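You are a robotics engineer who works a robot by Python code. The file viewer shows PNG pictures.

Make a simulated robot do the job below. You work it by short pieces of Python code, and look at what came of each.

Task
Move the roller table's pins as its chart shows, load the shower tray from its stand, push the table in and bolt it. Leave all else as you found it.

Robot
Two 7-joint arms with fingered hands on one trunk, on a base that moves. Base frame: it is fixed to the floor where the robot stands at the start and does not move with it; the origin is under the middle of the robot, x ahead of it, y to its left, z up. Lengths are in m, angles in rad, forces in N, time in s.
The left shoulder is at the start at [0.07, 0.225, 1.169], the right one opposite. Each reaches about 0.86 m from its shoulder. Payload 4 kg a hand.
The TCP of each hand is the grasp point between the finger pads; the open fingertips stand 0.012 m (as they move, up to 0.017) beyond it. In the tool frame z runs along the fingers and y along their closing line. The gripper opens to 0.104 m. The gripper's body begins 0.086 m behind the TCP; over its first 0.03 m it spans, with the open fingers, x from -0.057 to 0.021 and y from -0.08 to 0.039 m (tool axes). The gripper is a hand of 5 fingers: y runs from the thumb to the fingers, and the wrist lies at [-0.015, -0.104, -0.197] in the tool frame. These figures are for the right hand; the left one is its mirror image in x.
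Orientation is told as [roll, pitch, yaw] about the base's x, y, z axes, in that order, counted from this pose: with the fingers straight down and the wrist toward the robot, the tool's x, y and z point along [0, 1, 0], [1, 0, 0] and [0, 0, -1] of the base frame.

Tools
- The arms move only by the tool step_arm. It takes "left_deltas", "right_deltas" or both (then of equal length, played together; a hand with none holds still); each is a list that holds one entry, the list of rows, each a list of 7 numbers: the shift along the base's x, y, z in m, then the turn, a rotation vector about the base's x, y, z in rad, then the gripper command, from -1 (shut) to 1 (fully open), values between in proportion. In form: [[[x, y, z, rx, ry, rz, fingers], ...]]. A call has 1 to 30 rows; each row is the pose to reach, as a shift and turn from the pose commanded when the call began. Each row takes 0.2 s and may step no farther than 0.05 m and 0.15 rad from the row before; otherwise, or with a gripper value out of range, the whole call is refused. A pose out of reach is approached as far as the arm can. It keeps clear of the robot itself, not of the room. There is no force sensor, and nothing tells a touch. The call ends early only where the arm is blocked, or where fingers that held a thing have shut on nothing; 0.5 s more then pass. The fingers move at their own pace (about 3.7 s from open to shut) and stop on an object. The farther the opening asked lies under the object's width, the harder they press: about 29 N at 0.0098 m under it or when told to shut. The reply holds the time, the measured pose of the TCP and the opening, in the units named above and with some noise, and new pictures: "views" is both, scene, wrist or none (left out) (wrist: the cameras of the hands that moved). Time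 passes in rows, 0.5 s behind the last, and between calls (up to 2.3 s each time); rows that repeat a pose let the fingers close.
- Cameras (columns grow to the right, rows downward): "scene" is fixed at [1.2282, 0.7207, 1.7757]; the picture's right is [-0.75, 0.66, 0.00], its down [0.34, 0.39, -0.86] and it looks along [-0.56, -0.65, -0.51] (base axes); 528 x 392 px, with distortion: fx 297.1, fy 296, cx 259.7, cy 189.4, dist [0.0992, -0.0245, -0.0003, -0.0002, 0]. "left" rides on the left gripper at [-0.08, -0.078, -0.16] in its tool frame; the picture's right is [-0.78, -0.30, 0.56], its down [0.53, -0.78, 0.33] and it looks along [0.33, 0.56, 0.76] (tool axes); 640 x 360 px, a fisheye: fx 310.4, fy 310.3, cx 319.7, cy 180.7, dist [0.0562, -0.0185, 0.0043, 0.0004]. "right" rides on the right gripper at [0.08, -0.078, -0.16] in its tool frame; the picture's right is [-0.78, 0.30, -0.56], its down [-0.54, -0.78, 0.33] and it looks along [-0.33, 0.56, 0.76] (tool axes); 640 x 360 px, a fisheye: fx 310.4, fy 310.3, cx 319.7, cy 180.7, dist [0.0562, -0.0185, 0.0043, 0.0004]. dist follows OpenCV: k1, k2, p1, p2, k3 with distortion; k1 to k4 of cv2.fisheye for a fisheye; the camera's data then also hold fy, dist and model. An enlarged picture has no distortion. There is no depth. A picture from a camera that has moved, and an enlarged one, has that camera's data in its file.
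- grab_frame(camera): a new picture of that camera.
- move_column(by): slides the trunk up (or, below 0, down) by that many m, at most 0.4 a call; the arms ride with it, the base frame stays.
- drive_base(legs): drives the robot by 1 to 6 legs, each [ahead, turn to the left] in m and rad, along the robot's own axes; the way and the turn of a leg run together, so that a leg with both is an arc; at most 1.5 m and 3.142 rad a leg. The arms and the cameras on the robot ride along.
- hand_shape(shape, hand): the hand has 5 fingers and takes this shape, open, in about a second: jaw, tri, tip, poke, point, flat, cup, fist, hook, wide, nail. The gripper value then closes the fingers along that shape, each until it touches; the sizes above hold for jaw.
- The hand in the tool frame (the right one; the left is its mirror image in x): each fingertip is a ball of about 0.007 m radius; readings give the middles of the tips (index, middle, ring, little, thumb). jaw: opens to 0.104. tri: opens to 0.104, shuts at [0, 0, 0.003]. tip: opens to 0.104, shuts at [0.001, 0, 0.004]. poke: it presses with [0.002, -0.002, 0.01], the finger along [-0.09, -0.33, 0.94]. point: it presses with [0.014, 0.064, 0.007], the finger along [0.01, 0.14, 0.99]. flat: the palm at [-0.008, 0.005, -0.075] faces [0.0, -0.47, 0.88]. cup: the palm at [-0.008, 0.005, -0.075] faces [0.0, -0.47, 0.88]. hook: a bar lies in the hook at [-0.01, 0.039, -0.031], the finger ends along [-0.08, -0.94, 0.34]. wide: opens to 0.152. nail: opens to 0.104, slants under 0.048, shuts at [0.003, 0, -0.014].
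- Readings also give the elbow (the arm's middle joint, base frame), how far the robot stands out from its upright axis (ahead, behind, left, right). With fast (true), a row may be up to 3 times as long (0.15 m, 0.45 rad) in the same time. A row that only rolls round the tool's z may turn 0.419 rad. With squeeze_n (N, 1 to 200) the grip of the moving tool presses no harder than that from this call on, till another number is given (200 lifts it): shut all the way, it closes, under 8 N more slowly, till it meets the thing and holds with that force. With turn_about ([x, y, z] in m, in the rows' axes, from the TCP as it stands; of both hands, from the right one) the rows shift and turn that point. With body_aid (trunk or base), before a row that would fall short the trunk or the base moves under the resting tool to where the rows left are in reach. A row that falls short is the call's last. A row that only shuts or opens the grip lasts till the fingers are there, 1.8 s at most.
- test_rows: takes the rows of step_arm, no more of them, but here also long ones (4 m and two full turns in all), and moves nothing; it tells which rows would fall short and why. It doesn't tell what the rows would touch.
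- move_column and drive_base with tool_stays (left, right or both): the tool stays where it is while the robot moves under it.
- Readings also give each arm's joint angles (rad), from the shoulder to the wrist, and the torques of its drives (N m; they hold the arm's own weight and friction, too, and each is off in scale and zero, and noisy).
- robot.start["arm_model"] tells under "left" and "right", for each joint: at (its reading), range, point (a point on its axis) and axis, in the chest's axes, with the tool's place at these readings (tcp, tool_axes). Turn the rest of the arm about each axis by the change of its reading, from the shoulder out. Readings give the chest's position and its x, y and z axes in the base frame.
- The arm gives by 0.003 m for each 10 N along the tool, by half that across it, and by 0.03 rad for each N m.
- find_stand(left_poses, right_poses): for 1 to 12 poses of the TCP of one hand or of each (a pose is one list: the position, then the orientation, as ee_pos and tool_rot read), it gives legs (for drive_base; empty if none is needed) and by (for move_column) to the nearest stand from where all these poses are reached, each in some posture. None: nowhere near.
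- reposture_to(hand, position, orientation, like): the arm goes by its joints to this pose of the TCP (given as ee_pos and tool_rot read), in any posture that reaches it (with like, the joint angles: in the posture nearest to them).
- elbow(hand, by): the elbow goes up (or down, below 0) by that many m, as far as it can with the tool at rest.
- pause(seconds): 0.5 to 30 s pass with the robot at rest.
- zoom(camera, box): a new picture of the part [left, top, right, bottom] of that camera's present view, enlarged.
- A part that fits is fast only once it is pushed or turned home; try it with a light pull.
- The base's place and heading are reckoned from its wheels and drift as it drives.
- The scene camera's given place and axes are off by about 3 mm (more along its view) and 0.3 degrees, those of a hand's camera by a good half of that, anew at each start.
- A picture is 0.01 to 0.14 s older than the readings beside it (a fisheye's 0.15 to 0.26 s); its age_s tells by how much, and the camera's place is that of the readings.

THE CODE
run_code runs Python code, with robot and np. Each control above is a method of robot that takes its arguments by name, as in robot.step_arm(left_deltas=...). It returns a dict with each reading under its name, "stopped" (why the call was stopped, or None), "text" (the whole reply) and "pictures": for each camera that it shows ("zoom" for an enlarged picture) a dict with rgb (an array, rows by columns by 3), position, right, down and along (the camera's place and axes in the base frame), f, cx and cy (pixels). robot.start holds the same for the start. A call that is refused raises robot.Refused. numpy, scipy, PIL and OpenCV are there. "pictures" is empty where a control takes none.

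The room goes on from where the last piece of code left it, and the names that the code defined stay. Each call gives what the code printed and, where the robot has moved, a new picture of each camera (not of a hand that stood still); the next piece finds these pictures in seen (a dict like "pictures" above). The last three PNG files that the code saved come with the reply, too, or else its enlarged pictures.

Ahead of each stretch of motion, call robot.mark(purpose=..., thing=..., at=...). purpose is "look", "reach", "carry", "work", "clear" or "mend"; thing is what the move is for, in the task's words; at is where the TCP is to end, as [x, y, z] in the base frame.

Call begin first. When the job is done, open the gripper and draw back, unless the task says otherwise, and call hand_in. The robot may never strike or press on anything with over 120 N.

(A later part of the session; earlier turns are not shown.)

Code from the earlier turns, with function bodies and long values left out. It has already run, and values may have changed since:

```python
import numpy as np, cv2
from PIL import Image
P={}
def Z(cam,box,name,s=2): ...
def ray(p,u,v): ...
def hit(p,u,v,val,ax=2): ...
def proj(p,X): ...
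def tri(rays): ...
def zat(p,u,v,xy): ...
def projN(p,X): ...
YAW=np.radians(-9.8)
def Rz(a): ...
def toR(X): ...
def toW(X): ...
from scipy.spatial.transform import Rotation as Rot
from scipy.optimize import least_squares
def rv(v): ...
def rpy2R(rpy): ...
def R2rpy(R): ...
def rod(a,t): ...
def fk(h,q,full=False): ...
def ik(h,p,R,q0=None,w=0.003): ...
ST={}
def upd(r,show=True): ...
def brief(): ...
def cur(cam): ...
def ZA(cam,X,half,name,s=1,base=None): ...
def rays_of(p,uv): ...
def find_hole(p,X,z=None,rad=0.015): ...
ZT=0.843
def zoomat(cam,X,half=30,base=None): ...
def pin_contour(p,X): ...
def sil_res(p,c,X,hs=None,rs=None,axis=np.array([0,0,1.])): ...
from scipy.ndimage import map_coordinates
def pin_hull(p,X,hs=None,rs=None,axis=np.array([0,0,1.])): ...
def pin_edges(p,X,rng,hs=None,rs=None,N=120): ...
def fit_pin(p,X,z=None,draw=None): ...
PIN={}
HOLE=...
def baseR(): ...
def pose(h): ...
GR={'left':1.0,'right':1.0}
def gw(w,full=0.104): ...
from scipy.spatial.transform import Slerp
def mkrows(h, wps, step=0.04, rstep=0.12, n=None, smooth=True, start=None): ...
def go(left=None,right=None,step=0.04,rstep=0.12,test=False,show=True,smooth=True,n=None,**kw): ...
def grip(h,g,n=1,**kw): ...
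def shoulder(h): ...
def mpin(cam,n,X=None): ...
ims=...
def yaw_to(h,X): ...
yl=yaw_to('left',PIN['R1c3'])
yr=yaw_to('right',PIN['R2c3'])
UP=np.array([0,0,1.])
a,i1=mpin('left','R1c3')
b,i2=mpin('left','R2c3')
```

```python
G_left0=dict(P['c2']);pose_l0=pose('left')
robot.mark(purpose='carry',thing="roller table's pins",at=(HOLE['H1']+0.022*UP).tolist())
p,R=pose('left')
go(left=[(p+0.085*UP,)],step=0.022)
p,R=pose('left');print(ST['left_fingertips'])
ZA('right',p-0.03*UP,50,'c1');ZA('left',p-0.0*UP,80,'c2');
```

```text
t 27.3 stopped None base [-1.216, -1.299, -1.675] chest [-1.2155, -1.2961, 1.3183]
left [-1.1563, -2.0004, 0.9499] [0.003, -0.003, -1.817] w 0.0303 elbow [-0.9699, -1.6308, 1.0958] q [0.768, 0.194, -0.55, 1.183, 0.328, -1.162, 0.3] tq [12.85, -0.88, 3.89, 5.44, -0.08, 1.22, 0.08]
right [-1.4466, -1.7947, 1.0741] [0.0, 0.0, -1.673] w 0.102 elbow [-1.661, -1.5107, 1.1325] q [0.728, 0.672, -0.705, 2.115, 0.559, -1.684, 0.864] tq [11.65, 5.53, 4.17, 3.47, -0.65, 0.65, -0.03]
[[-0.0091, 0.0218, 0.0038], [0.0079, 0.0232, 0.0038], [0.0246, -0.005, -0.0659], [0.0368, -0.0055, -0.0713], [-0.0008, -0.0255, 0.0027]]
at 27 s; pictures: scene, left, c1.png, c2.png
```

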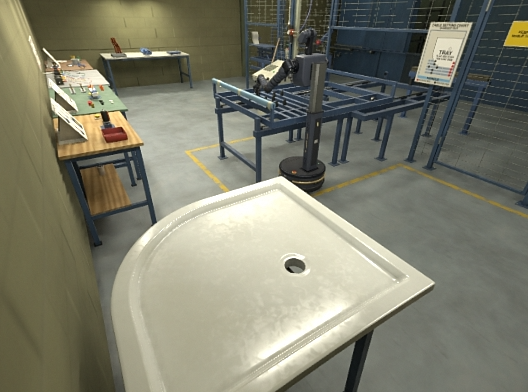

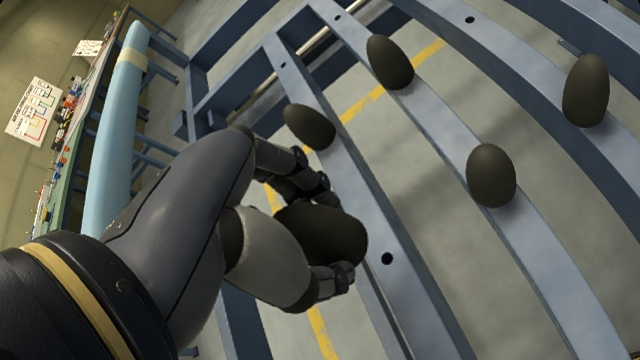

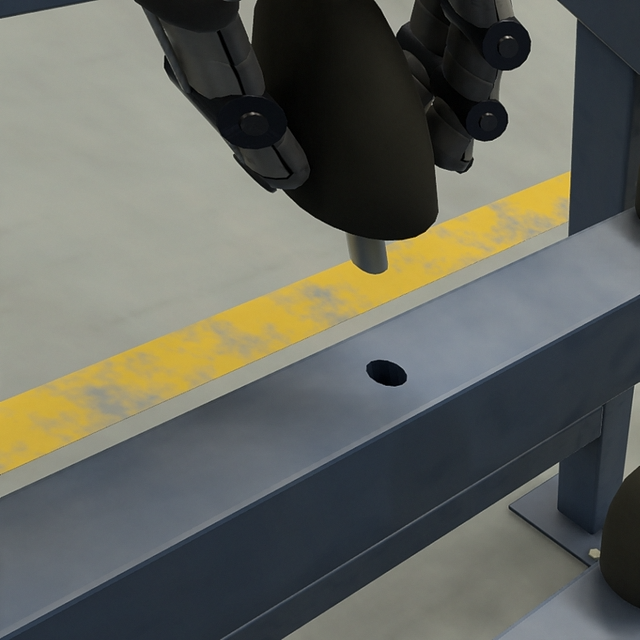

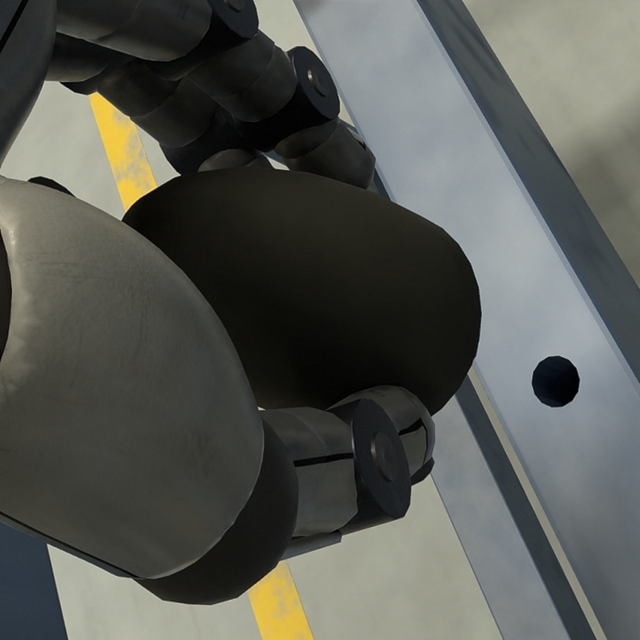

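```python
def mhole(cam,X,rad=0.015):
    p=zoomat(cam,X,30);c,d=find_hole(p,X,rad=rad);return c,d,p
def intool(h,X): p,R=pose(h);return R.T@(np.array(X)-p)
def fromtool(h,x): p,R=pose(h);return p+R@np.array(x)
cl,d,pl=mhole('left',PIN['R1c3']);cr,d2,pr=mhole('right',PIN['R1c3'])
print(intool('left',cl),intool('left',cr),d,d2)
def unit(v): return v/np.linalg.norm(v)
print(tri([(pl['position'],unit(cl-pl['position'])),(pr['position'],unit(cr-pr['position']))]))
def pin_edges_ax(p,X,ax,rng,N=160,th=0.03):
    h=pin_hull(p,X,axis=ax);h=np.r_[h,h[:1]];s=np.r_[0,np.cumsum(np.linalg.norm(np.diff(h,axis=0),axis=1))]
    t=np.linspace(0,s[-1],N,endpoint=False);c=np.stack([np.interp(t,s,h[:,0]),np.interp(t,s,h[:,1])],1)
    tg=np.roll(c,-1,0)-np.roll(c,1,0);n=np.stack([tg[:,1],-tg[:,0]],1);n/=np.linalg.norm(n,axis=1)[:,None]
    if ((c-c.mean(0))*n).sum()<0:n=-n
    px=rng*p['f']/np.linalg.norm(X-p['position']);o=np.arange(-px,px,0.5)
    im=cv2.GaussianBlur(np.log(p['rgb'][...,2].astype(np.float32)+10),(0,0),0.8)
    Q=c[:,None,:]+o[None,:,None]*n[:,None,:];v=map_coordinates(im,[Q[...,1],Q[...,0]],order=1,mode='nearest')
    g=np.gradient(v,axis=1);k=g.argmax(1);ok=g.max(1)>th
    return Q[np.arange(N),k][ok]
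def fit_held(ps,X,fixz=True):
    x=np.r_[X,0,0]
    for rng in [0.004,0.002,0.0015]:
        cs=[pin_edges_ax(p,x[:3],unit(np.r_[x[3:],1]),rng) for p in ps]
        def f(y): return np.concatenate([sil_res(p,c,y[:3],axis=unit(np.r_[y[3:],1])) for p,c in zip(ps,cs)]+[[(y[2]-X[2])*0.3]*(30 if fixz else 1),y[3:]*0.003])
        r=least_squares(lambda d:f(x+d),np.zeros(5),loss='cauchy',f_scale=rng/5,x_scale=[1e-3]*3+[0.03]*2);x=x+r.x
    ims=[]
    for p in ps:
        im=p['rgb'].copy();cv2.polylines(im,[(pin_hull(p,x[:3],axis=unit(np.r_[x[3:],1]))*16).astype(np.int32)],True,(255,0,0),1,cv2.LINE_AA,4);ims.append(im)
    return x[:3],unit(np.r_[x[3:],1]),ims
p,R=pose('left')
for ps in [[P['c2']],[P['c1']],[P['c2'],P['c1']]]:
    X,ax,ims=fit_held(ps,p-0.0205*UP);print(intool('left',X),R.T@ax)
o,dd=ray(P['c1'],369,262);print('tip',intool('left',zat(P['c1'],369,262,cr[:2])))
Image.fromarray(np.hstack(ims)).save('x.png')
```

```text
[0.0013 0.0015 0.1069] [-0.0026  0.0024  0.1069] 0.011738940153467292 0.011719400568739938
(array([-1.1549, -2.0058,  0.8368]), [0.0015173156441924038, 0.0015173156441925092])
[-0.      0.0005  0.0205] [-0.0087 -0.031  -0.9995]
[-0.0039 -0.0026  0.0204] [ 0.0268  0.0404 -0.9988]
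[0.0002 0.0004 0.0206] [-0.0477 -0.0189 -0.9987]
tip [-0.0022  0.0023  0.0545]
at 27 s; pictures: x.png
```

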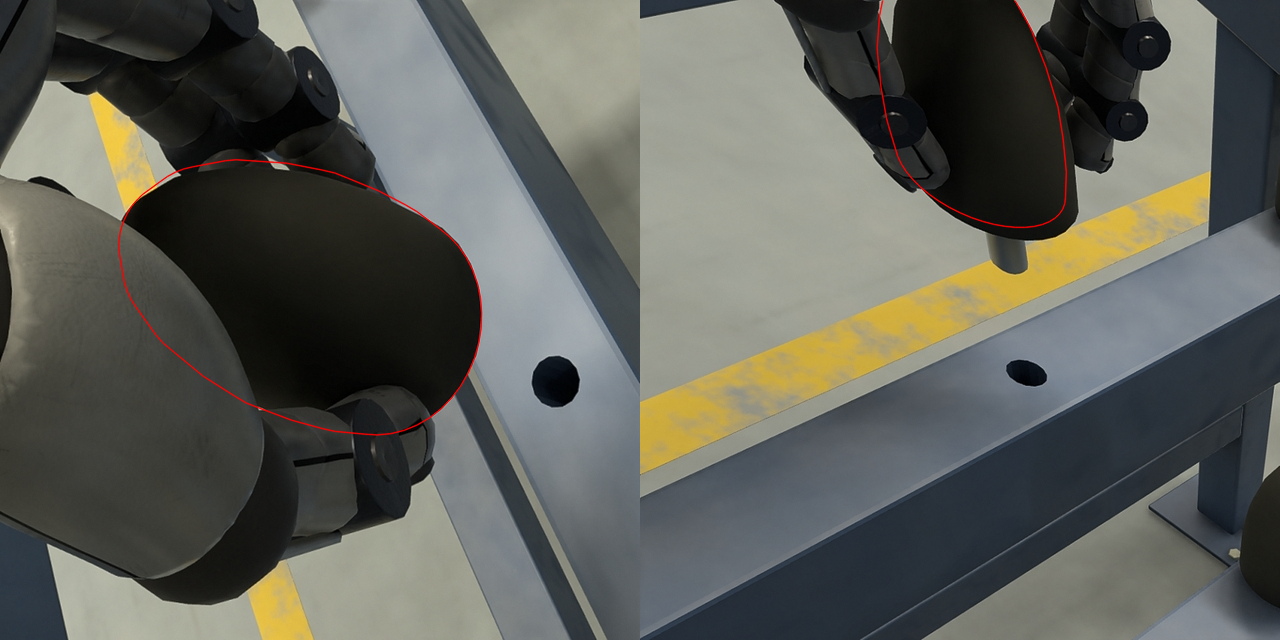

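```python
PIN['R2c3']=(b+PIN['R2c3'])/2
robot.mark(purpose='reach',thing="roller table's pins",at=(PIN['R2c3']+0.022*UP).tolist())
Lw=toW([-0.73,-2.07,1.10])
go(left=[(Lw,rpy2R([0,0,yl]))],right=[(PIN['R2c3']+0.10*UP,rpy2R([0,0,yr]),gw(0.07))])
a,i1=mpin('right','R2c3')
```

```text
t 29.6 stopped None base [-1.216, -1.299, -1.675] chest [-1.2154, -1.2962, 1.3186]
left [-1.0708, -1.915, 1.0999] [0.002, -0.003, -1.817] w 0.0303 elbow [-0.8822, -1.6174, 1.1081] q [0.735, 0.459, -0.387, 1.803, 0.538, -1.658, 0.344] tq [11.0, 0.86, 4.76, 3.49, -0.13, 1.09, 0.07]
right [-1.2662, -1.9813, 0.9438] [-0.003, 0.0, -1.302] w 0.0719 elbow [-1.4715, -1.6214, 1.1427] q [0.963, 0.028, -0.944, 0.942, 0.513, -1.007, 0.38] tq [16.79, -2.46, 2.79, 5.83, -0.3, 1.01, -0.01]
right R2c3 [-0.9118 -2.1711  0.843 ] d [ 0.0586 -2.5523] 0.18
at 30 s; pictures: scene, right, left, 086_zoom.png
```

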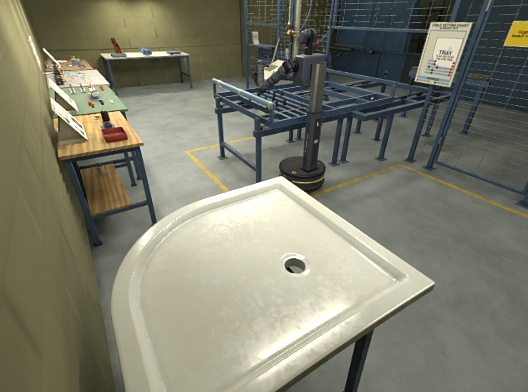

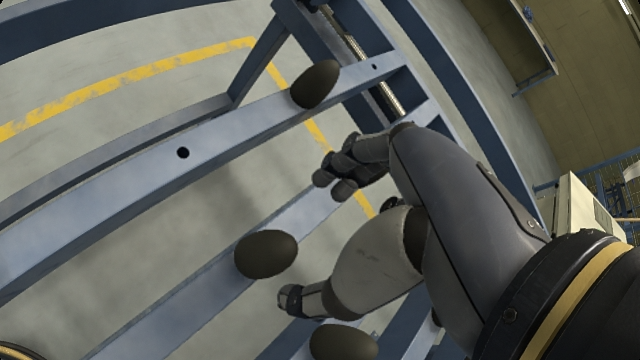

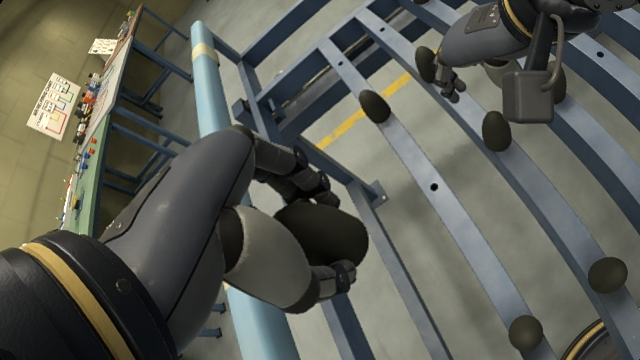

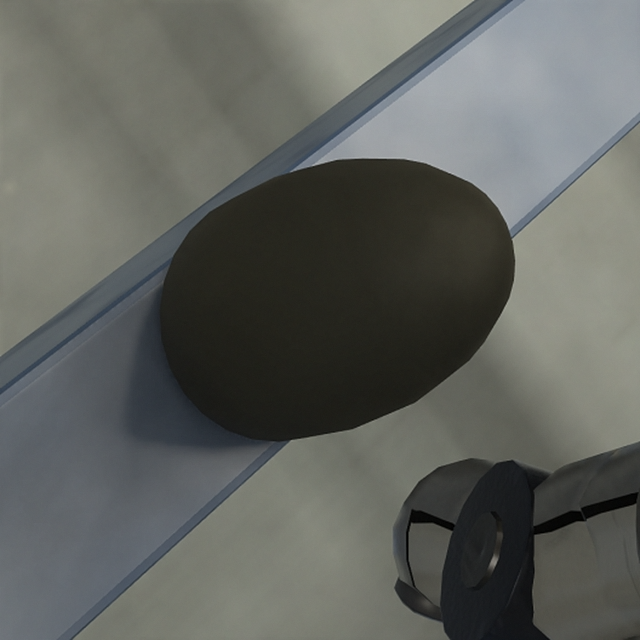

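```python
PIN['R2c3']=(a+PIN['R2c3'])/2
go(right=[(PIN['R2c3']+0.022*UP,rpy2R([0,0,yr]),gw(0.06))],step=0.03)
grip('right',-1,squeeze_n=20);print(ST['right_fingertips'])
p,R=pose('right');HG={'left':0.0205,'right':p[2]-ZT};print(HG)
pz=zoomat('right',p,80);X,ax,im0=fit_held([pz],p-HG['right']*UP);print(intool('right',X),R.T@ax)
robot.mark(purpose='carry',thing="roller table's pins",at=(HOLE['H5']+0.022*UP).tolist())
go(right=[(p+0.05*UP,),(p+0.135*UP,)],step=0.025)
p,R=pose('right');print(ST['right_fingertips'])
pz=zoomat('right',p,80);X,ax,ims=fit_held([pz],p-HG['right']*UP);print(intool('right',X),R.T@ax)
c,d,_=mhole('right',PIN['R2c3']);print(intool('right',c))
Image.fromarray(np.hstack(im0+ims)).save('x.png')
```

```text
t 30.8 stopped None base [-1.216, -1.299, -1.675] chest [-1.2162, -1.2971, 1.3209]
left [-1.0723, -1.9155, 1.0998] [0.002, -0.003, -1.817] w 0.0303 elbow [-0.8832, -1.6156, 1.1103] q [0.733, 0.459, -0.389, 1.801, 0.536, -1.656, 0.344] tq [10.54, 1.32, 5.06, 3.62, -0.21, 1.18, 0.1]
right [-1.2688, -1.9842, 0.8658] [0.002, -0.003, -1.292] w 0.0588 elbow [-1.449, -1.6166, 1.1354] q [0.946, -0.031, -1.051, 0.675, 0.583, -0.75, 0.339] tq [16.7, -2.77, 2.46, 5.43, -0.23, 0.79, 0.03]
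t 32.7 stopped None base [-1.216, -1.299, -1.675] chest [-1.2159, -1.2972, 1.3209]
left [-1.072, -1.9155, 1.0997] [0.002, -0.003, -1.817] w 0.0303 elbow [-0.8832, -1.6156, 1.1103] q [0.733, 0.459, -0.389, 1.801, 0.536, -1.656, 0.344] tq [10.68, 1.11, 4.97, 3.72, -0.22, 1.2, 0.1]
right [-1.2688, -1.9844, 0.8654] [0.002, -0.003, -1.294] w 0.0308 elbow [-1.4479, -1.6176, 1.137] q [0.946, -0.033, -1.049, 0.672, 0.581, -0.749, 0.339] tq [17.33, -3.18, 2.26, 5.5, -0.17, 0.96, 0.02]
[[0.0093, 0.0222, 0.0041], [-0.0081, 0.0213, 0.0038], [-0.0249, -0.0063, -0.0612], [-0.0359, -0.0066, -0.0673], [0.0006, -0.0257, 0.0032]]
{'left': 0.0205, 'right': np.float64(0.022399999999999975)}
[ 0.0006 -0.0011  0.0225] [ 0.01   -0.0005 -1.    ]
t 34.6 stopped None base [-1.216, -1.299, -1.675] chest [-1.2151, -1.2978, 1.3191]
left [-1.0724, -1.9155, 1.0999] [0.002, -0.002, -1.817] w 0.0295 elbow [-0.8835, -1.6187, 1.1099] q [0.737, 0.457, -0.389, 1.801, 0.538, -1.66, 0.344] tq [10.75, 0.99, 4.97, 3.77, -0.23, 1.25, 0.11]
right [-1.2687, -1.9821, 0.9982] [0.002, -0.001, -1.294] w 0.0309 elbow [-1.4914, -1.6308, 1.1666] q [1.058, 0.091, -1.007, 1.059, 0.618, -1.107, 0.431] tq [18.48, -2.89, 3.89, 4.77, -0.22, 1.08, -0.06]
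[[0.0093, 0.0222, 0.0041], [-0.0081, 0.0213, 0.0038], [-0.0244, -0.0034, -0.0668], [-0.0372, -0.0051, -0.0705], [0.0006, -0.0257, 0.0032]]
[0.0017 0.0002 0.0224] [-0.002   0.0009 -1.    ]
[0.0001 0.001  0.1552]
at 35 s; pictures: scene, right, x.png
```

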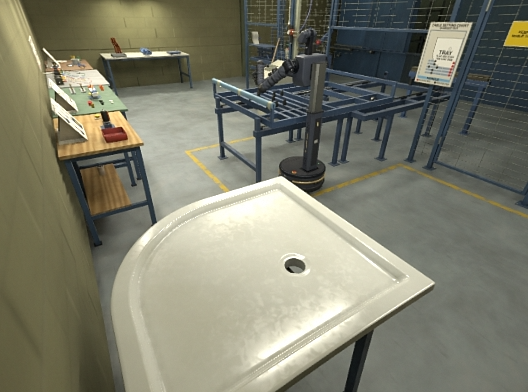

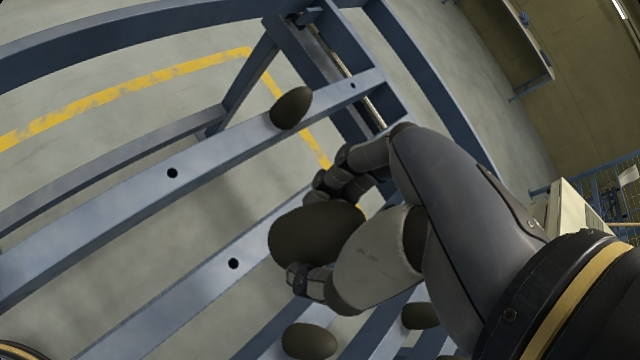

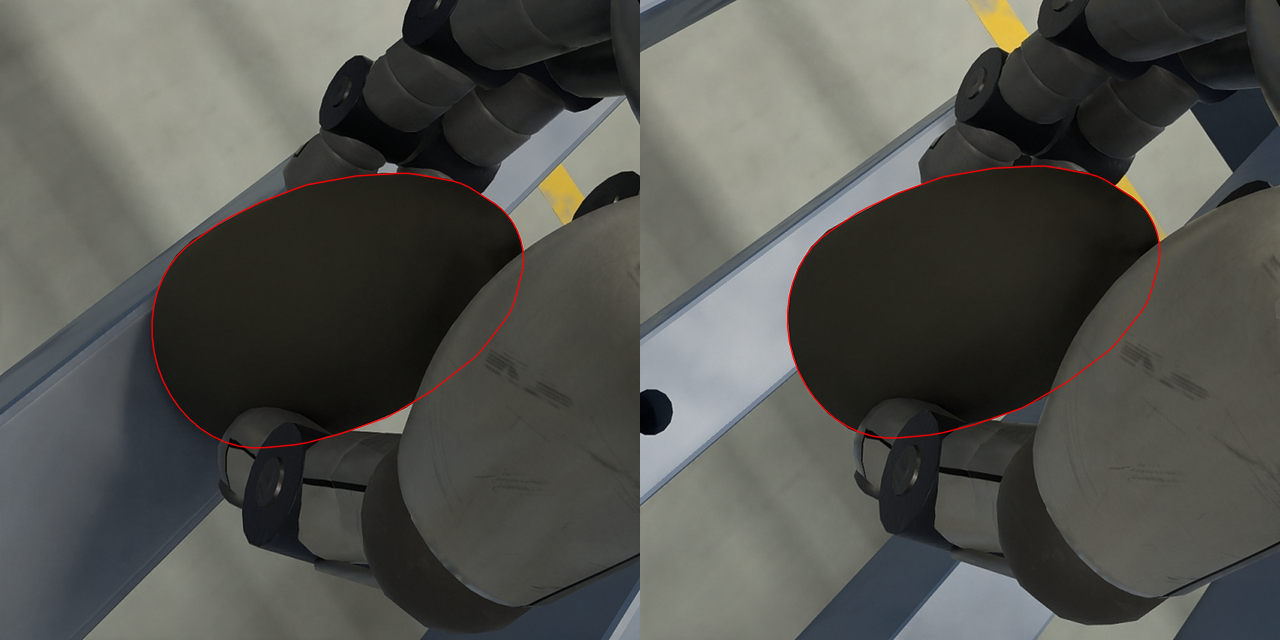

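```python
upd(robot.drive_base(legs=[[-0.24,-0.05]]));print(baseR())
ds=[]
for n,cam in [('R2c4','left'),('R3c4','left'),('R1c4','left')]:
    a,_=mpin(cam,n,PIN[n]+[0,-0.004,0]);ds.append(a-PIN[n]);PIN[n]=a
d=np.mean(ds,0);print(d)
for k in HOLE: HOLE[k]=HOLE[k]+d
hd=ST['robot x, y, heading'][2]
RL=rpy2R([0,0,hd-0.6]);RR=rpy2R([0,0,hd+0.6])
pr=pose('right')[0]
WL=[(HOLE['H1']+0.085*UP,RL)];WR=[(0.45*pr+0.55*(HOLE['H5']+0.14*UP),rpy2R([0,0,hd+0.5])),(HOLE['H5']+0.085*UP,RR)]
t=go(left=WL,right=WR,test=True)
```

```text
t 37.0 stopped None base [-1.1824, -1.0497, -1.725] chest [-1.1853, -1.0566, 1.3206]
left [-1.0713, -1.6813, 1.099] [-0.001, 0.003, -1.867] w 0.0295 elbow [-0.8709, -1.3933, 1.1112] q [0.738, 0.457, -0.387, 1.796, 0.543, -1.663, 0.342] tq [10.53, 1.47, 4.94, 3.66, -0.22, 1.22, 0.11]
right [-1.2728, -1.7379, 0.9973] [0.002, -0.001, -1.341] w 0.0309 elbow [-1.4767, -1.3765, 1.1678] q [1.058, 0.091, -1.007, 1.058, 0.618, -1.105, 0.431] tq [18.03, -2.12, 3.92, 5.01, -0.27, 1.03, -0.04]
(array([-0.9865, -1.2356]), np.float64(-89.03521966006701))
left R2c4 [-0.9085 -1.9382  0.843 ] d [-1.5745 -3.3813] 0.23
left R3c4 [-1.019  -1.9374  0.843 ] d [-0.8119 -3.6512] 0.37
left R1c4 [-0.7953 -1.9391  0.843 ] d [-2.4181 -3.1928] 0.21
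[-0.0016 -0.0074  0.    ]
14 every row is in reach
left fingertips at the last pose, as now bent (base frame): [[-1.073, -1.443, 0.925], [-1.062, -1.455, 0.925], [-1.031, -1.447, 0.995], [-1.021, -1.454, 1.0], [-1.035, -1.414, 0.926]]
right fingertips at the last pose, as now bent (base frame): [[-1.476, -1.352, 0.925], [-1.492, -1.359, 0.925], [-1.518, -1.343, 0.995], [-1.529, -1.347, 0.999], [-1.505, -1.313, 0.926]]
at 37 s; pictures: scene, right, left, 100_zoom.png, 102_zoom.png, 104_zoom.png
```

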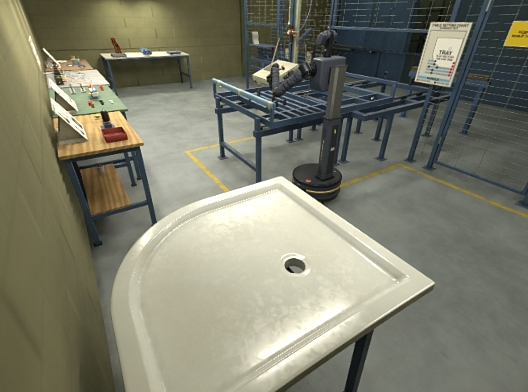

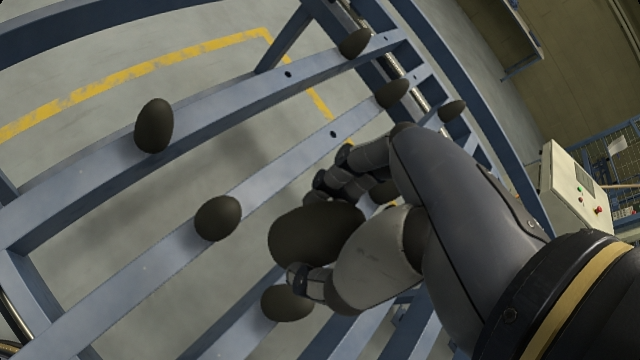

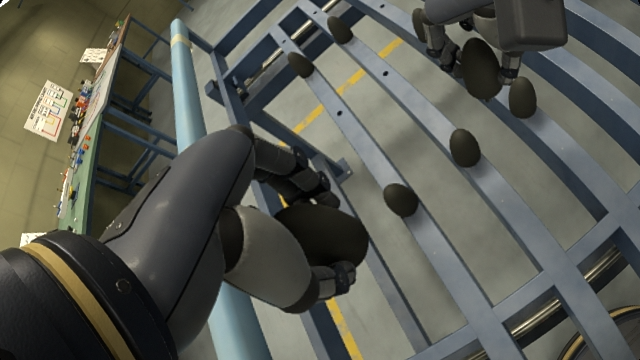

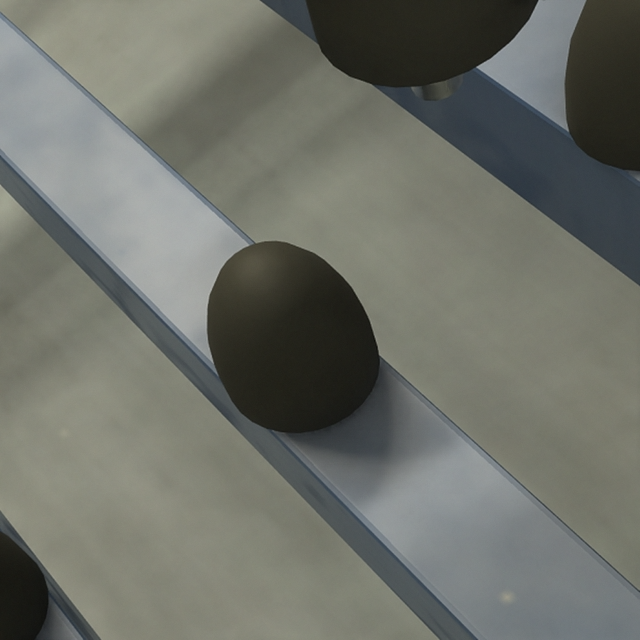

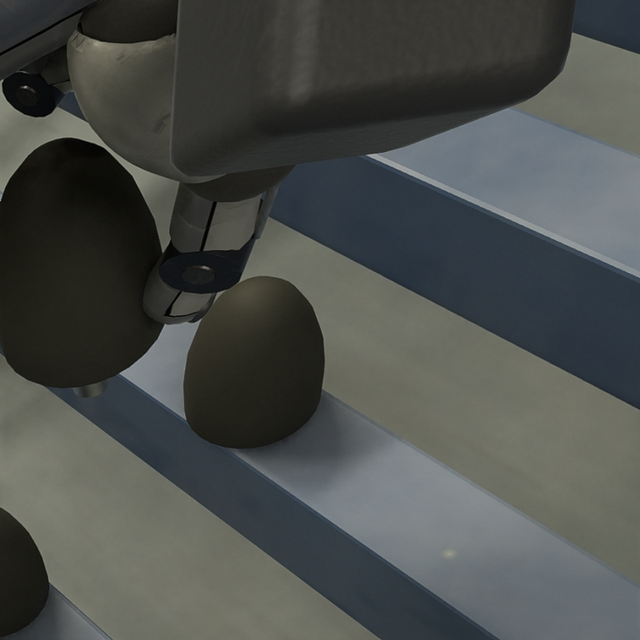

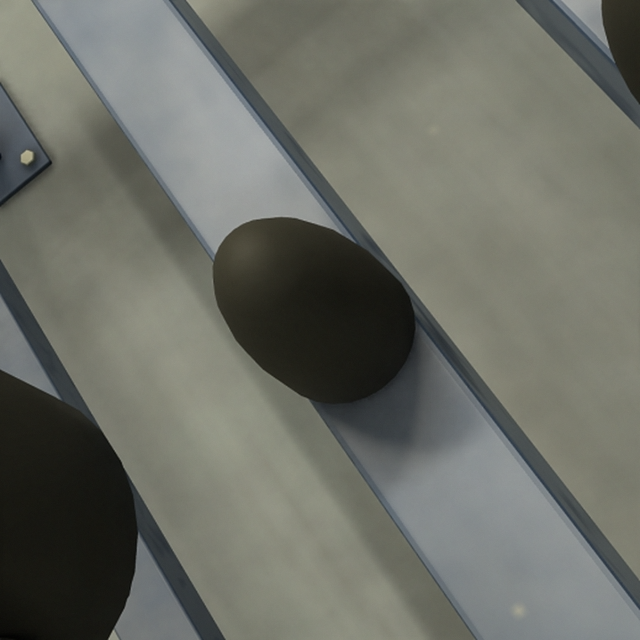

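```python
def chest(): return np.array(ST['chest position']),np.array(ST['chest axes']).T
def sim(h,wps,q=None,n=14,start=None,ch=None):
    c,Cx=ch or chest();p0,Rr=start or pose(h);rows=mkrows(h,wps,n=n,start=(p0,Rr));q=np.array(ST[h+'_joint angles'] if q is None else q);out=[]
    for r in rows:
        q,e,pts=ik(h,Cx.T@(p0+r[:3]-c),Cx.T@rv(r[3:6])@Rr,q,w=0.002);out.append((q,e,c+pts@Cx.T))
    return out
def hclear(X):
    x=toR(X);lo=np.array([-0.6,-2.9,0.8]);hi=np.array([-0.54,-1.49,1.035]);return np.linalg.norm(np.maximum(0,np.maximum(lo-x,x-hi)))
for W in [WL,[(toW([-0.83,-1.72,1.06]),rpy2R([0,0,hd-0.2])),(HOLE['H1']+0.085*UP,RL)]]:
    for q,e,pts in sim('left',W): print(toR(pts[3]).round(3),round(hclear(pts[3]),3),q.round(2),round(e,4))
    print()
Z('scene',[255,55,335,115],'a1');
```

```text
[-0.616 -1.513  1.105] 0.072 [ 0.7   0.47 -0.38  1.83  0.55 -1.65  0.34] 0.0
[-0.608 -1.495  1.095] 0.061 [ 0.63  0.5  -0.37  1.9   0.57 -1.64  0.33] 0.0
[-0.601 -1.477  1.086] 0.053 [ 0.57  0.52 -0.36  1.96  0.58 -1.62  0.32] 0.0
[-0.594 -1.459  1.079] 0.054 [ 0.5   0.55 -0.35  2.02  0.6  -1.59  0.31] 0.0
[-0.587 -1.439  1.072] 0.063 [ 0.43  0.57 -0.34  2.08  0.61 -1.56  0.3 ] 0.0
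[-0.58  -1.419  1.068] 0.078 [ 0.35  0.6  -0.33  2.13  0.61 -1.53  0.28] 0.0
[-0.573 -1.399  1.065] 0.096 [ 0.28  0.62 -0.32  2.17  0.62 -1.49  0.27] 0.0
[-0.567 -1.378  1.063] 0.116 [ 0.2   0.65 -0.31  2.21  0.62 -1.44  0.25] 0.0
[-0.56  -1.357  1.063] 0.136 [ 0.12  0.67 -0.3   2.25  0.62 -1.39  0.23] 0.0
[-0.554 -1.336  1.065] 0.157 [ 0.04  0.7  -0.3   2.28  0.61 -1.34  0.2 ] 0.0
[-0.549 -1.315  1.068] 0.178 [-0.04  0.72 -0.29  2.3   0.61 -1.28  0.18] 0.0
[-0.543 -1.296  1.073] 0.198 [-0.12  0.74 -0.29  2.33  0.59 -1.22  0.15] 0.0
[-0.538 -1.277  1.079] 0.218 [-0.2   0.76 -0.29  2.34  0.58 -1.15  0.13] 0.0
[-0.536 -1.268  1.083] 0.227 [-0.24  0.77 -0.29  2.35  0.57 -1.12  0.11] 0.0

[-0.618 -1.515  1.106] 0.073 [ 0.71  0.46 -0.39  1.84  0.54 -1.67  0.36] 0.0
[-0.617 -1.503  1.096] 0.063 [ 0.66  0.47 -0.39  1.93  0.53 -1.69  0.39] 0.0
[-0.617 -1.492  1.087] 0.054 [ 0.61  0.47 -0.4   2.01  0.51 -1.71  0.43] 0.0
[-0.617 -1.48   1.078] 0.047 [ 0.56  0.47 -0.42  2.08  0.49 -1.73  0.46] 0.0
[-0.617 -1.469  1.07 ] 0.044 [ 0.51  0.47 -0.44  2.16  0.47 -1.74  0.49] 0.0
[-0.615 -1.454  1.062] 0.048 [ 0.46  0.48 -0.45  2.22  0.45 -1.74  0.51] 0.0
[-0.604 -1.432  1.058] 0.062 [ 0.38  0.52 -0.45  2.27  0.46 -1.69  0.49] 0.0
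[-0.59  -1.406  1.056] 0.086 [ 0.3   0.57 -0.43  2.3   0.48 -1.61  0.45] 0.0
[-0.576 -1.38   1.057] 0.113 [ 0.21  0.62 -0.41  2.33  0.5  -1.53  0.41] 0.0
[-0.562 -1.354  1.061] 0.139 [ 0.11  0.67 -0.39  2.35  0.52 -1.43  0.36] 0.0
[-0.549 -1.329  1.069] 0.164 [ 0.02  0.72 -0.38  2.36  0.53 -1.33  0.31] 0.0
[-0.537 -1.307  1.079] 0.188 [-0.07  0.77 -0.36  2.36  0.54 -1.23  0.27] 0.0
[-0.525 -1.287  1.091] 0.211 [-0.16  0.82 -0.35  2.35  0.56 -1.13  0.21] 0.0
[-0.52  -1.279  1.098] 0.221 [-0.2   0.85 -0.35  2.35  0.56 -1.07  0.19] 0.0
at 37 s; pictures: a1.png
```

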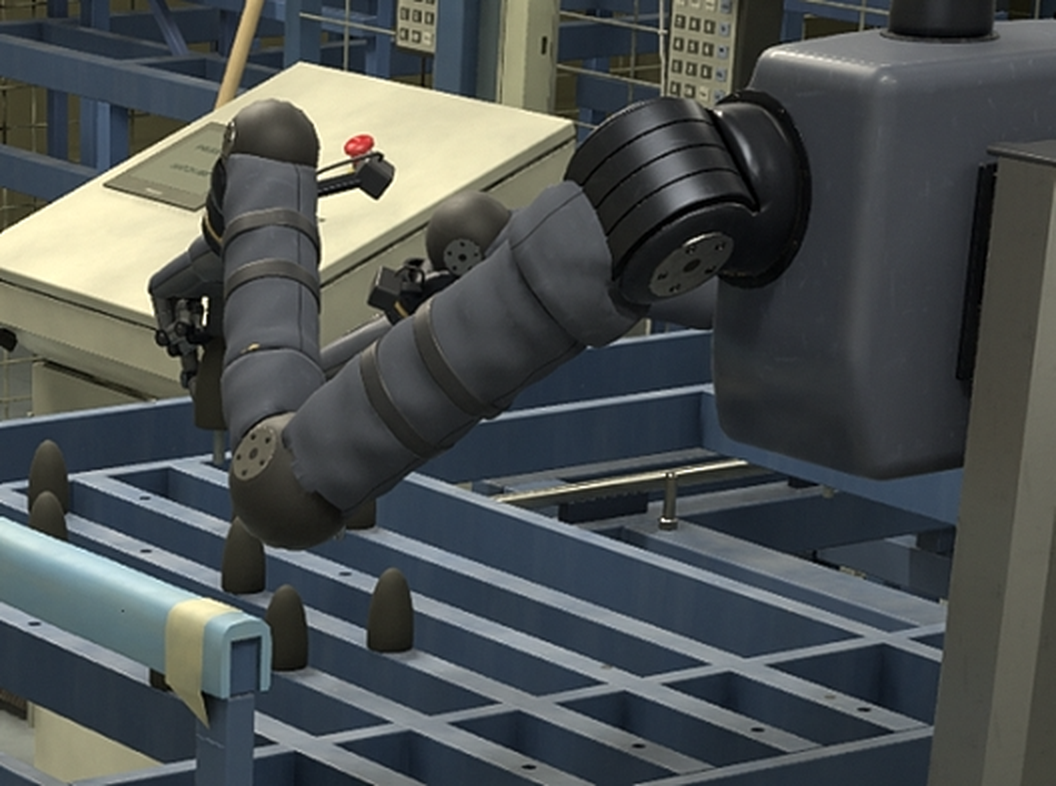

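```python
robot.mark(purpose='carry',thing="roller table's pins",at=(HOLE['H1']+0.022*UP).tolist())
upd(robot.elbow(hand='left',by=0.04))
cl=min(hclear(pts[3]) for q,e,pts in sim('left',WL));print(cl)
if cl>0.075:
    go(left=WL,right=WR)
    for h,n in [('left','H1'),('right','H5')]:
        p,R=pose(h);pz=zoomat(h,p,80);X,ax,ims=fit_held([pz],p-HG[h]*UP);print(intool(h,X),R.T@ax,'tip',intool(h,X-0.032*ax))
        c,d,_=mhole(h,HOLE[n]);print(None if c is None else intool(h,c),d)
```

```text
t 38.0 stopped None base [-1.1824, -1.0498, -1.725] chest [-1.1853, -1.0563, 1.3196]
left [-1.0719, -1.6813, 1.0991] [-0.001, 0.003, -1.867] w 0.0295 elbow [-0.831, -1.4017, 1.1451] q [0.827, 0.602, -0.574, 1.796, 0.677, -1.564, 0.487] tq [10.51, 1.13, 6.93, 2.85, -0.35, 1.15, 0.07]
right [-1.273, -1.7374, 0.9976] [0.002, -0.003, -1.343] w 0.0309 elbow [-1.4767, -1.3765, 1.1678] q [1.058, 0.091, -1.007, 1.058, 0.618, -1.105, 0.431] tq [17.88, -2.19, 3.9, 5.13, -0.31, 1.0, -0.04]
0.08932087886825833
t 41.3 stopped None base [-1.1824, -1.0498, -1.725] chest [-1.1851, -1.0564, 1.3194]
left [-1.0524, -1.4335, 0.9285] [-0.003, -0.001, -2.321] w 0.0295 elbow [-0.7004, -1.2124, 1.141] q [-0.038, 1.038, -0.586, 2.353, 0.524, -0.965, 0.421] tq [3.9, 4.47, 5.14, 4.23, -0.1, 1.06, 0.07]
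right [-1.494, -1.3364, 0.9267] [0.001, 0.003, -1.122] w 0.0298 elbow [-1.7434, -1.0584, 1.2746] q [0.105, 1.48, -0.906, 2.347, 0.435, -0.546, 0.71] tq [4.07, 16.29, 3.35, 3.85, -0.32, 0.93, 0.01]
[ 0.0016 -0.0012  0.0205] [-0.0035 -0.0229 -0.9997] tip [ 0.0017 -0.0005  0.0525]
[-0.0002 -0.0031  0.0855] 0.011657855248931138
[0.002  0.0005 0.0223] [-0.01    0.0052 -0.9999] tip [0.0024 0.0004 0.0543]
[ 0.0008 -0.0011  0.0837] 0.011770893222609762
at 41 s; pictures: scene, right, left, 113_zoom.png, 115_zoom.png, 117_zoom.png
```

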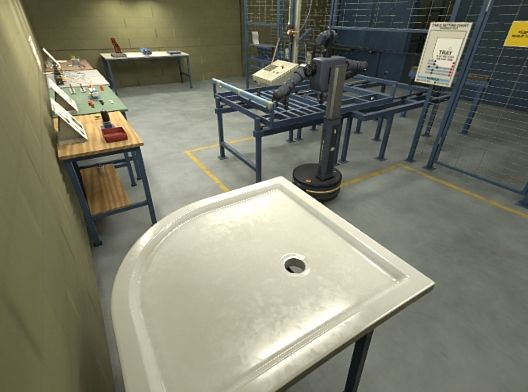

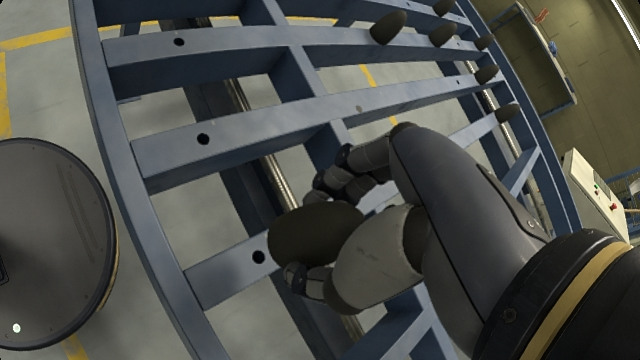

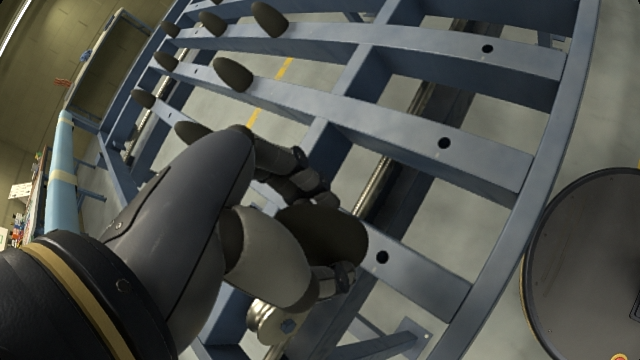

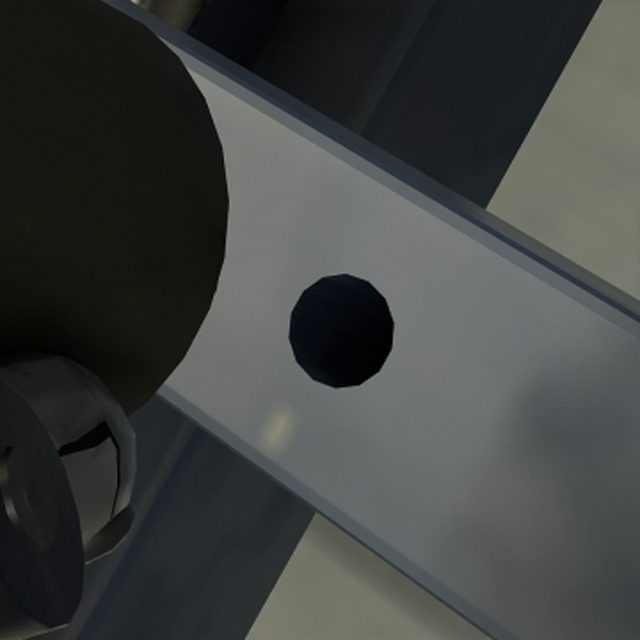

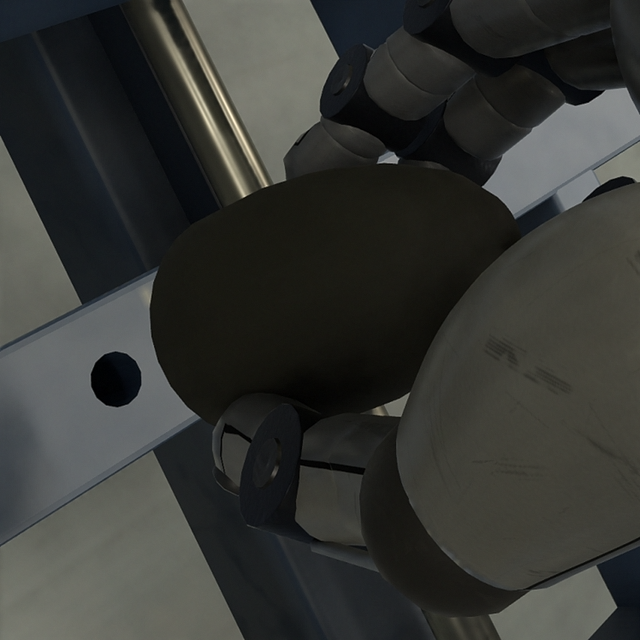

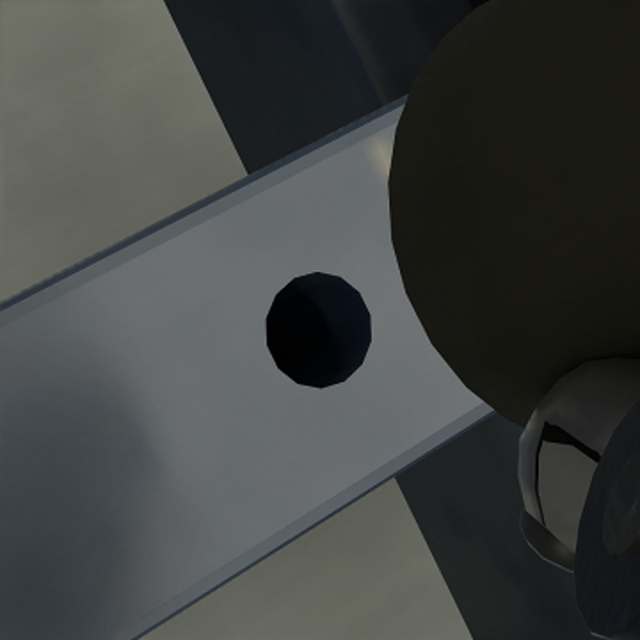

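```python
out=[]
for h,n in [('left','H1'),('right','H5')]:
    p,R=pose(h);pz=zoomat(h,p,80);print(intool(h,pz['position']),R.T@pz['along']);X,ax,ims=fit_held([pz],p-HG[h]*UP);out+=ims
    print(intool(h,X),R.T@ax)
print(pose_l0[1].T@(G_left0['position']-pose_l0[0]))
Image.fromarray(np.hstack(out)).save('x.png')
print(proj(cur('left'),HOLE['H5']),proj(cur('right'),HOLE['H1']))
Z('scene',[268,85,318,122],'a1');
```

```text
[-0.0793 -0.0788 -0.1609] [0.3347 0.5549 0.7617]
[ 0.0016 -0.0012  0.0205] [-0.0038 -0.0228 -0.9997]
[ 0.0806 -0.0773 -0.161 ] [-0.3343  0.5549  0.7617]
[0.0021 0.0006 0.0223] [-0.0113  0.0051 -0.9999]
[-0.0807 -0.0774 -0.1595]
[541.7533 -70.7294] [139.3473 -73.2441]
at 41 s; pictures: x.png, a1.png
```

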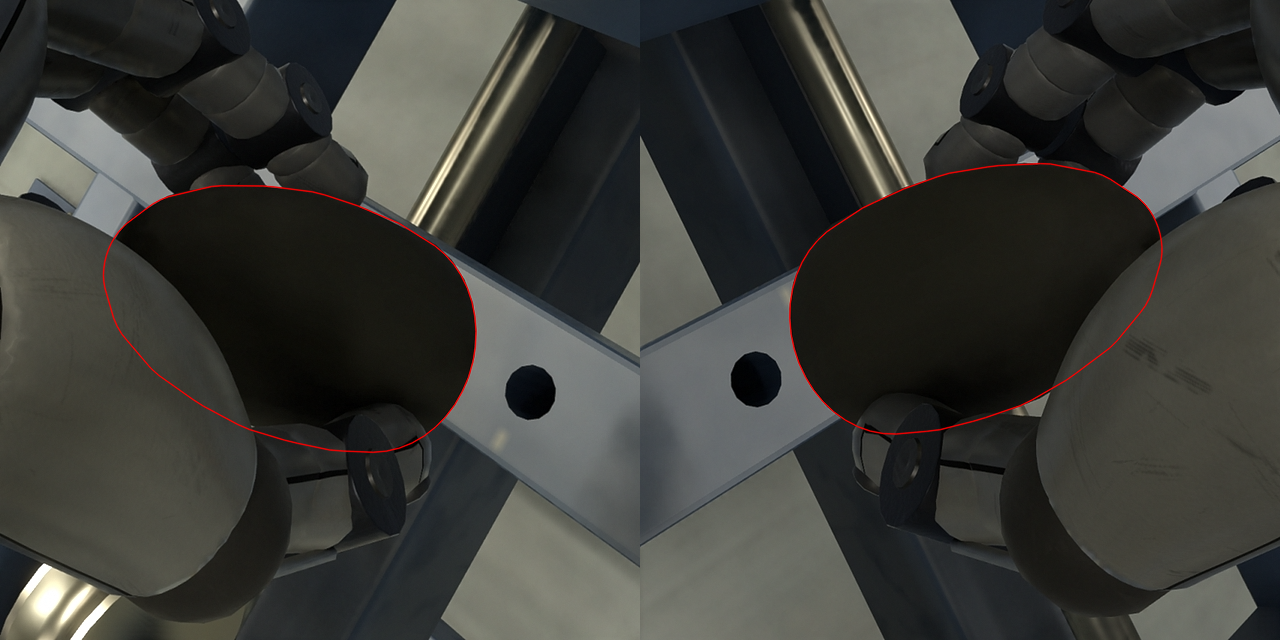

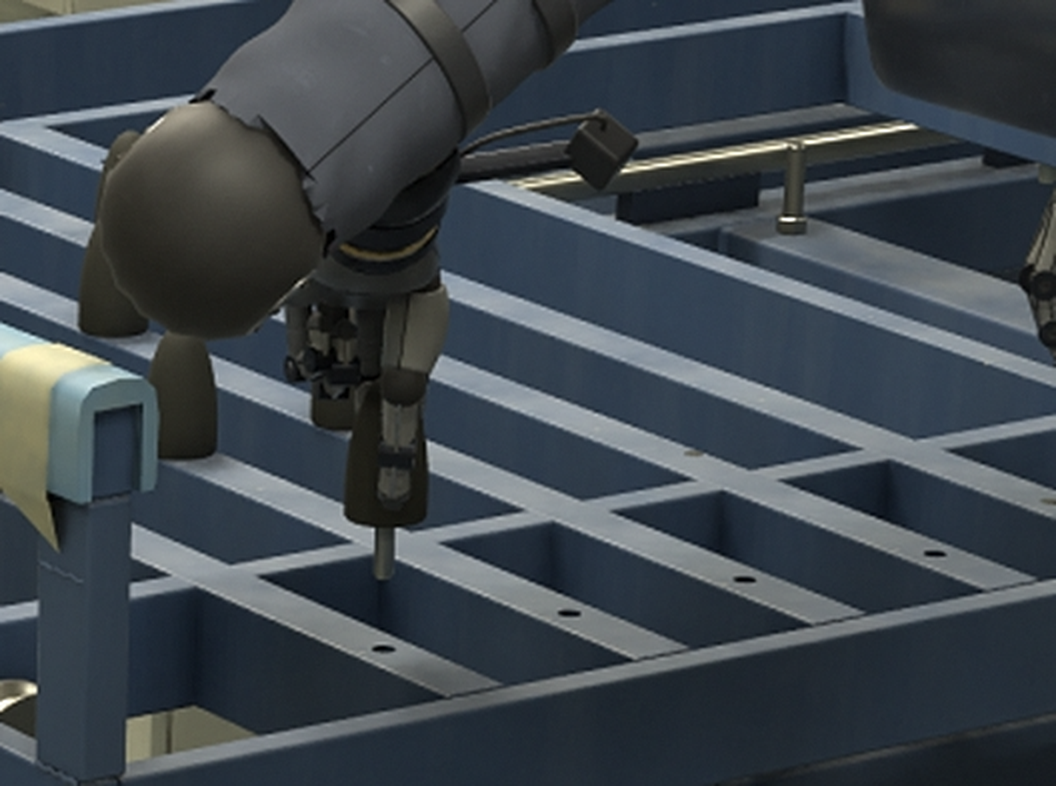

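```python
CO={'left':np.array([-0.08,-0.078,-0.16]),'right':np.array([0.08,-0.078,-0.16])}
def campose(h):
    c=cur(h);R=pose(h)[1];return c['position']-R@CO[h],R
STEM=0.03
def rel(**ds):
    # small relative moves: ds[hand]=(delta, n rows[, grip])
    n=max(v[1] for v in ds.values());A={}
    for h,v in ds.items():
        g=GR[h] if len(v)<3 else v[2]
        A[h+'_deltas']=[[[*(float(x) for x in np.array(v[0])*(i+1)/n),0,0,0,g] for i in range(n)]];GR[h]=g
    r=upd(robot.step_arm(**A));return r
def aim(h,n,draw=None):
    p,R=campose(h);pz=zoomat(h,p,80);X,ax,ims=fit_held([pz],p-HG[h]*UP)
    c,d,_=mhole(h,HOLE[n]);tip=X-STEM*ax
    print(h,n,'base',R.T@(X-p),'ax',R.T@ax,'hole-tip mm',(c-tip)*1000,'d',d)
    if draw is not None: draw+=ims
    return c,tip,R.T@(tip-p)
HG['left']=0.0202;HG['right']=0.0226
A={h:aim(h,n) for h,n in [('left','H1'),('right','H5')]}
NB={h:mhole(h,HOLE[n])[0] for h,n in [('left','H2'),('right','H4')]}
rel(**{h:(A[h][0]-A[h][1]+0.005*UP,3) for h in A})
for h,n in [('left','H2'),('right','H4')]:
    p,R=campose(h);nb=mhole(h,HOLE[n])[0];print(h,'hole-tip',(A[h][0]-(p+R@A[h][2]))*1000,'nb shift',(nb-NB[h])*1000,'read-cam',(pose(h)[0]-p)*1000)
Z('scene',[278,88,328,125],'a1');
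```

```text
left H1 base [ 0.0006 -0.0007  0.0202] ax [-0.0097 -0.0323 -0.9994] hole-tip mm [  0.3716   3.0918 -36.2339] d 0.01166003939044893
right H5 base [ 0.0016 -0.0004  0.0226] ax [-0.0058 -0.0009 -1.    ] hole-tip mm [ -2.1933   0.7542 -32.0428] d 0.011770893222609762
t 42.4 stopped None base [-1.1824, -1.0498, -1.725] chest [-1.1852, -1.0561, 1.3194]
left [-1.0507, -1.4302, 0.8978] [-0.003, -0.001, -2.321] w 0.0293 elbow [-0.7042, -1.2024, 1.1336] q [-0.082, 1.002, -0.616, 2.283, 0.459, -0.895, 0.403] tq [3.04, 4.56, 5.11, 5.04, -0.23, 1.15, 0.14]
right [-1.4955, -1.3368, 0.901] [0.001, 0.003, -1.122] w 0.0294 elbow [-1.7388, -1.0564, 1.2545] q [0.075, 1.422, -0.925, 2.276, 0.379, -0.518, 0.705] tq [4.02, 16.55, 3.65, 4.65, -0.29, 0.8, 0.04]
left hole-tip [ 0.6716 -0.5082 -5.1339] nb shift [-0.2606  0.8632  0.    ] read-cam [ 0.9161 -0.4064 -0.5388]
right hole-tip [ 0.8067  0.4542 -5.0428] nb shift [-1.8437  1.4143  0.    ] read-cam [ 0.5992 -0.3163  0.3132]
at 42 s; pictures: scene, right, left, a1.png
```

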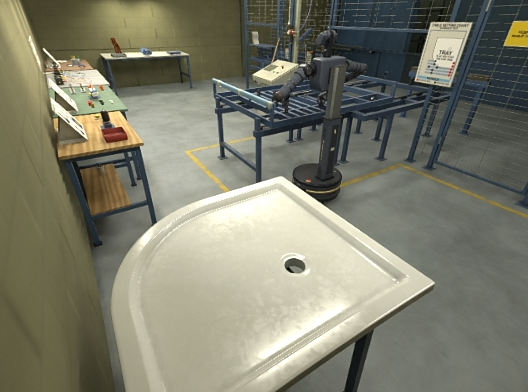

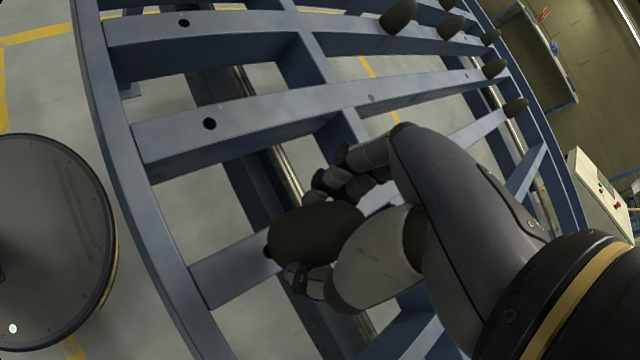

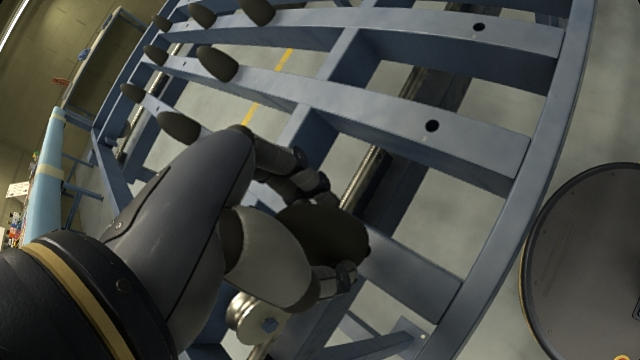

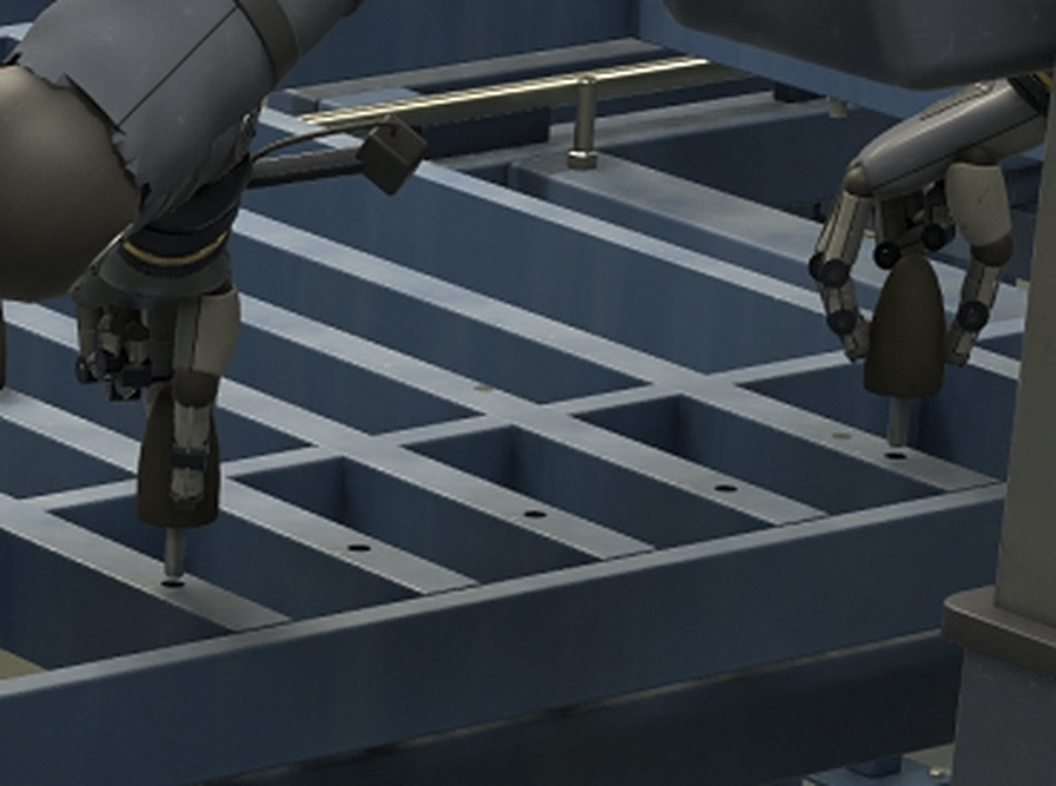

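```python
def circ(p,im,X,r,col):
    a=np.linspace(0,2*np.pi,40);uv=projN(p,X+r*np.stack([np.cos(a),np.sin(a),0*a],1));cv2.polylines(im,[(uv*16).astype(np.int32)],True,col,1,cv2.LINE_AA,4)
def bright(im,g=0.55): return (255*(im/255.)**g).astype(np.uint8)
def overlay(hs):
    out=[]
    for h in hs:
        p,R=campose(h);tip=p+R@A[h][2];pz=zoomat(h,tip,25);im=bright(pz['rgb']);circ(pz,im,np.r_[tip[:2],ZT],0.0059,(255,0,0));circ(pz,im,tip,0.0047,(0,255,0))
        for d,col in [([0.005,0,0],(255,255,0)),([0,0.005,0],(0,255,255))]:
            X=np.r_[tip[:2],ZT];uv=projN(pz,np.array([X,X+d])).astype(int);cv2.line(im,tuple(map(int,uv[0])),tuple(map(int,uv[1])),col,1)
        out.append(im)
    Image.fromarray(np.hstack(out)).save('x.png')
overlay(['left','right'])
```

```text
at 42 s; pictures: x.png
```

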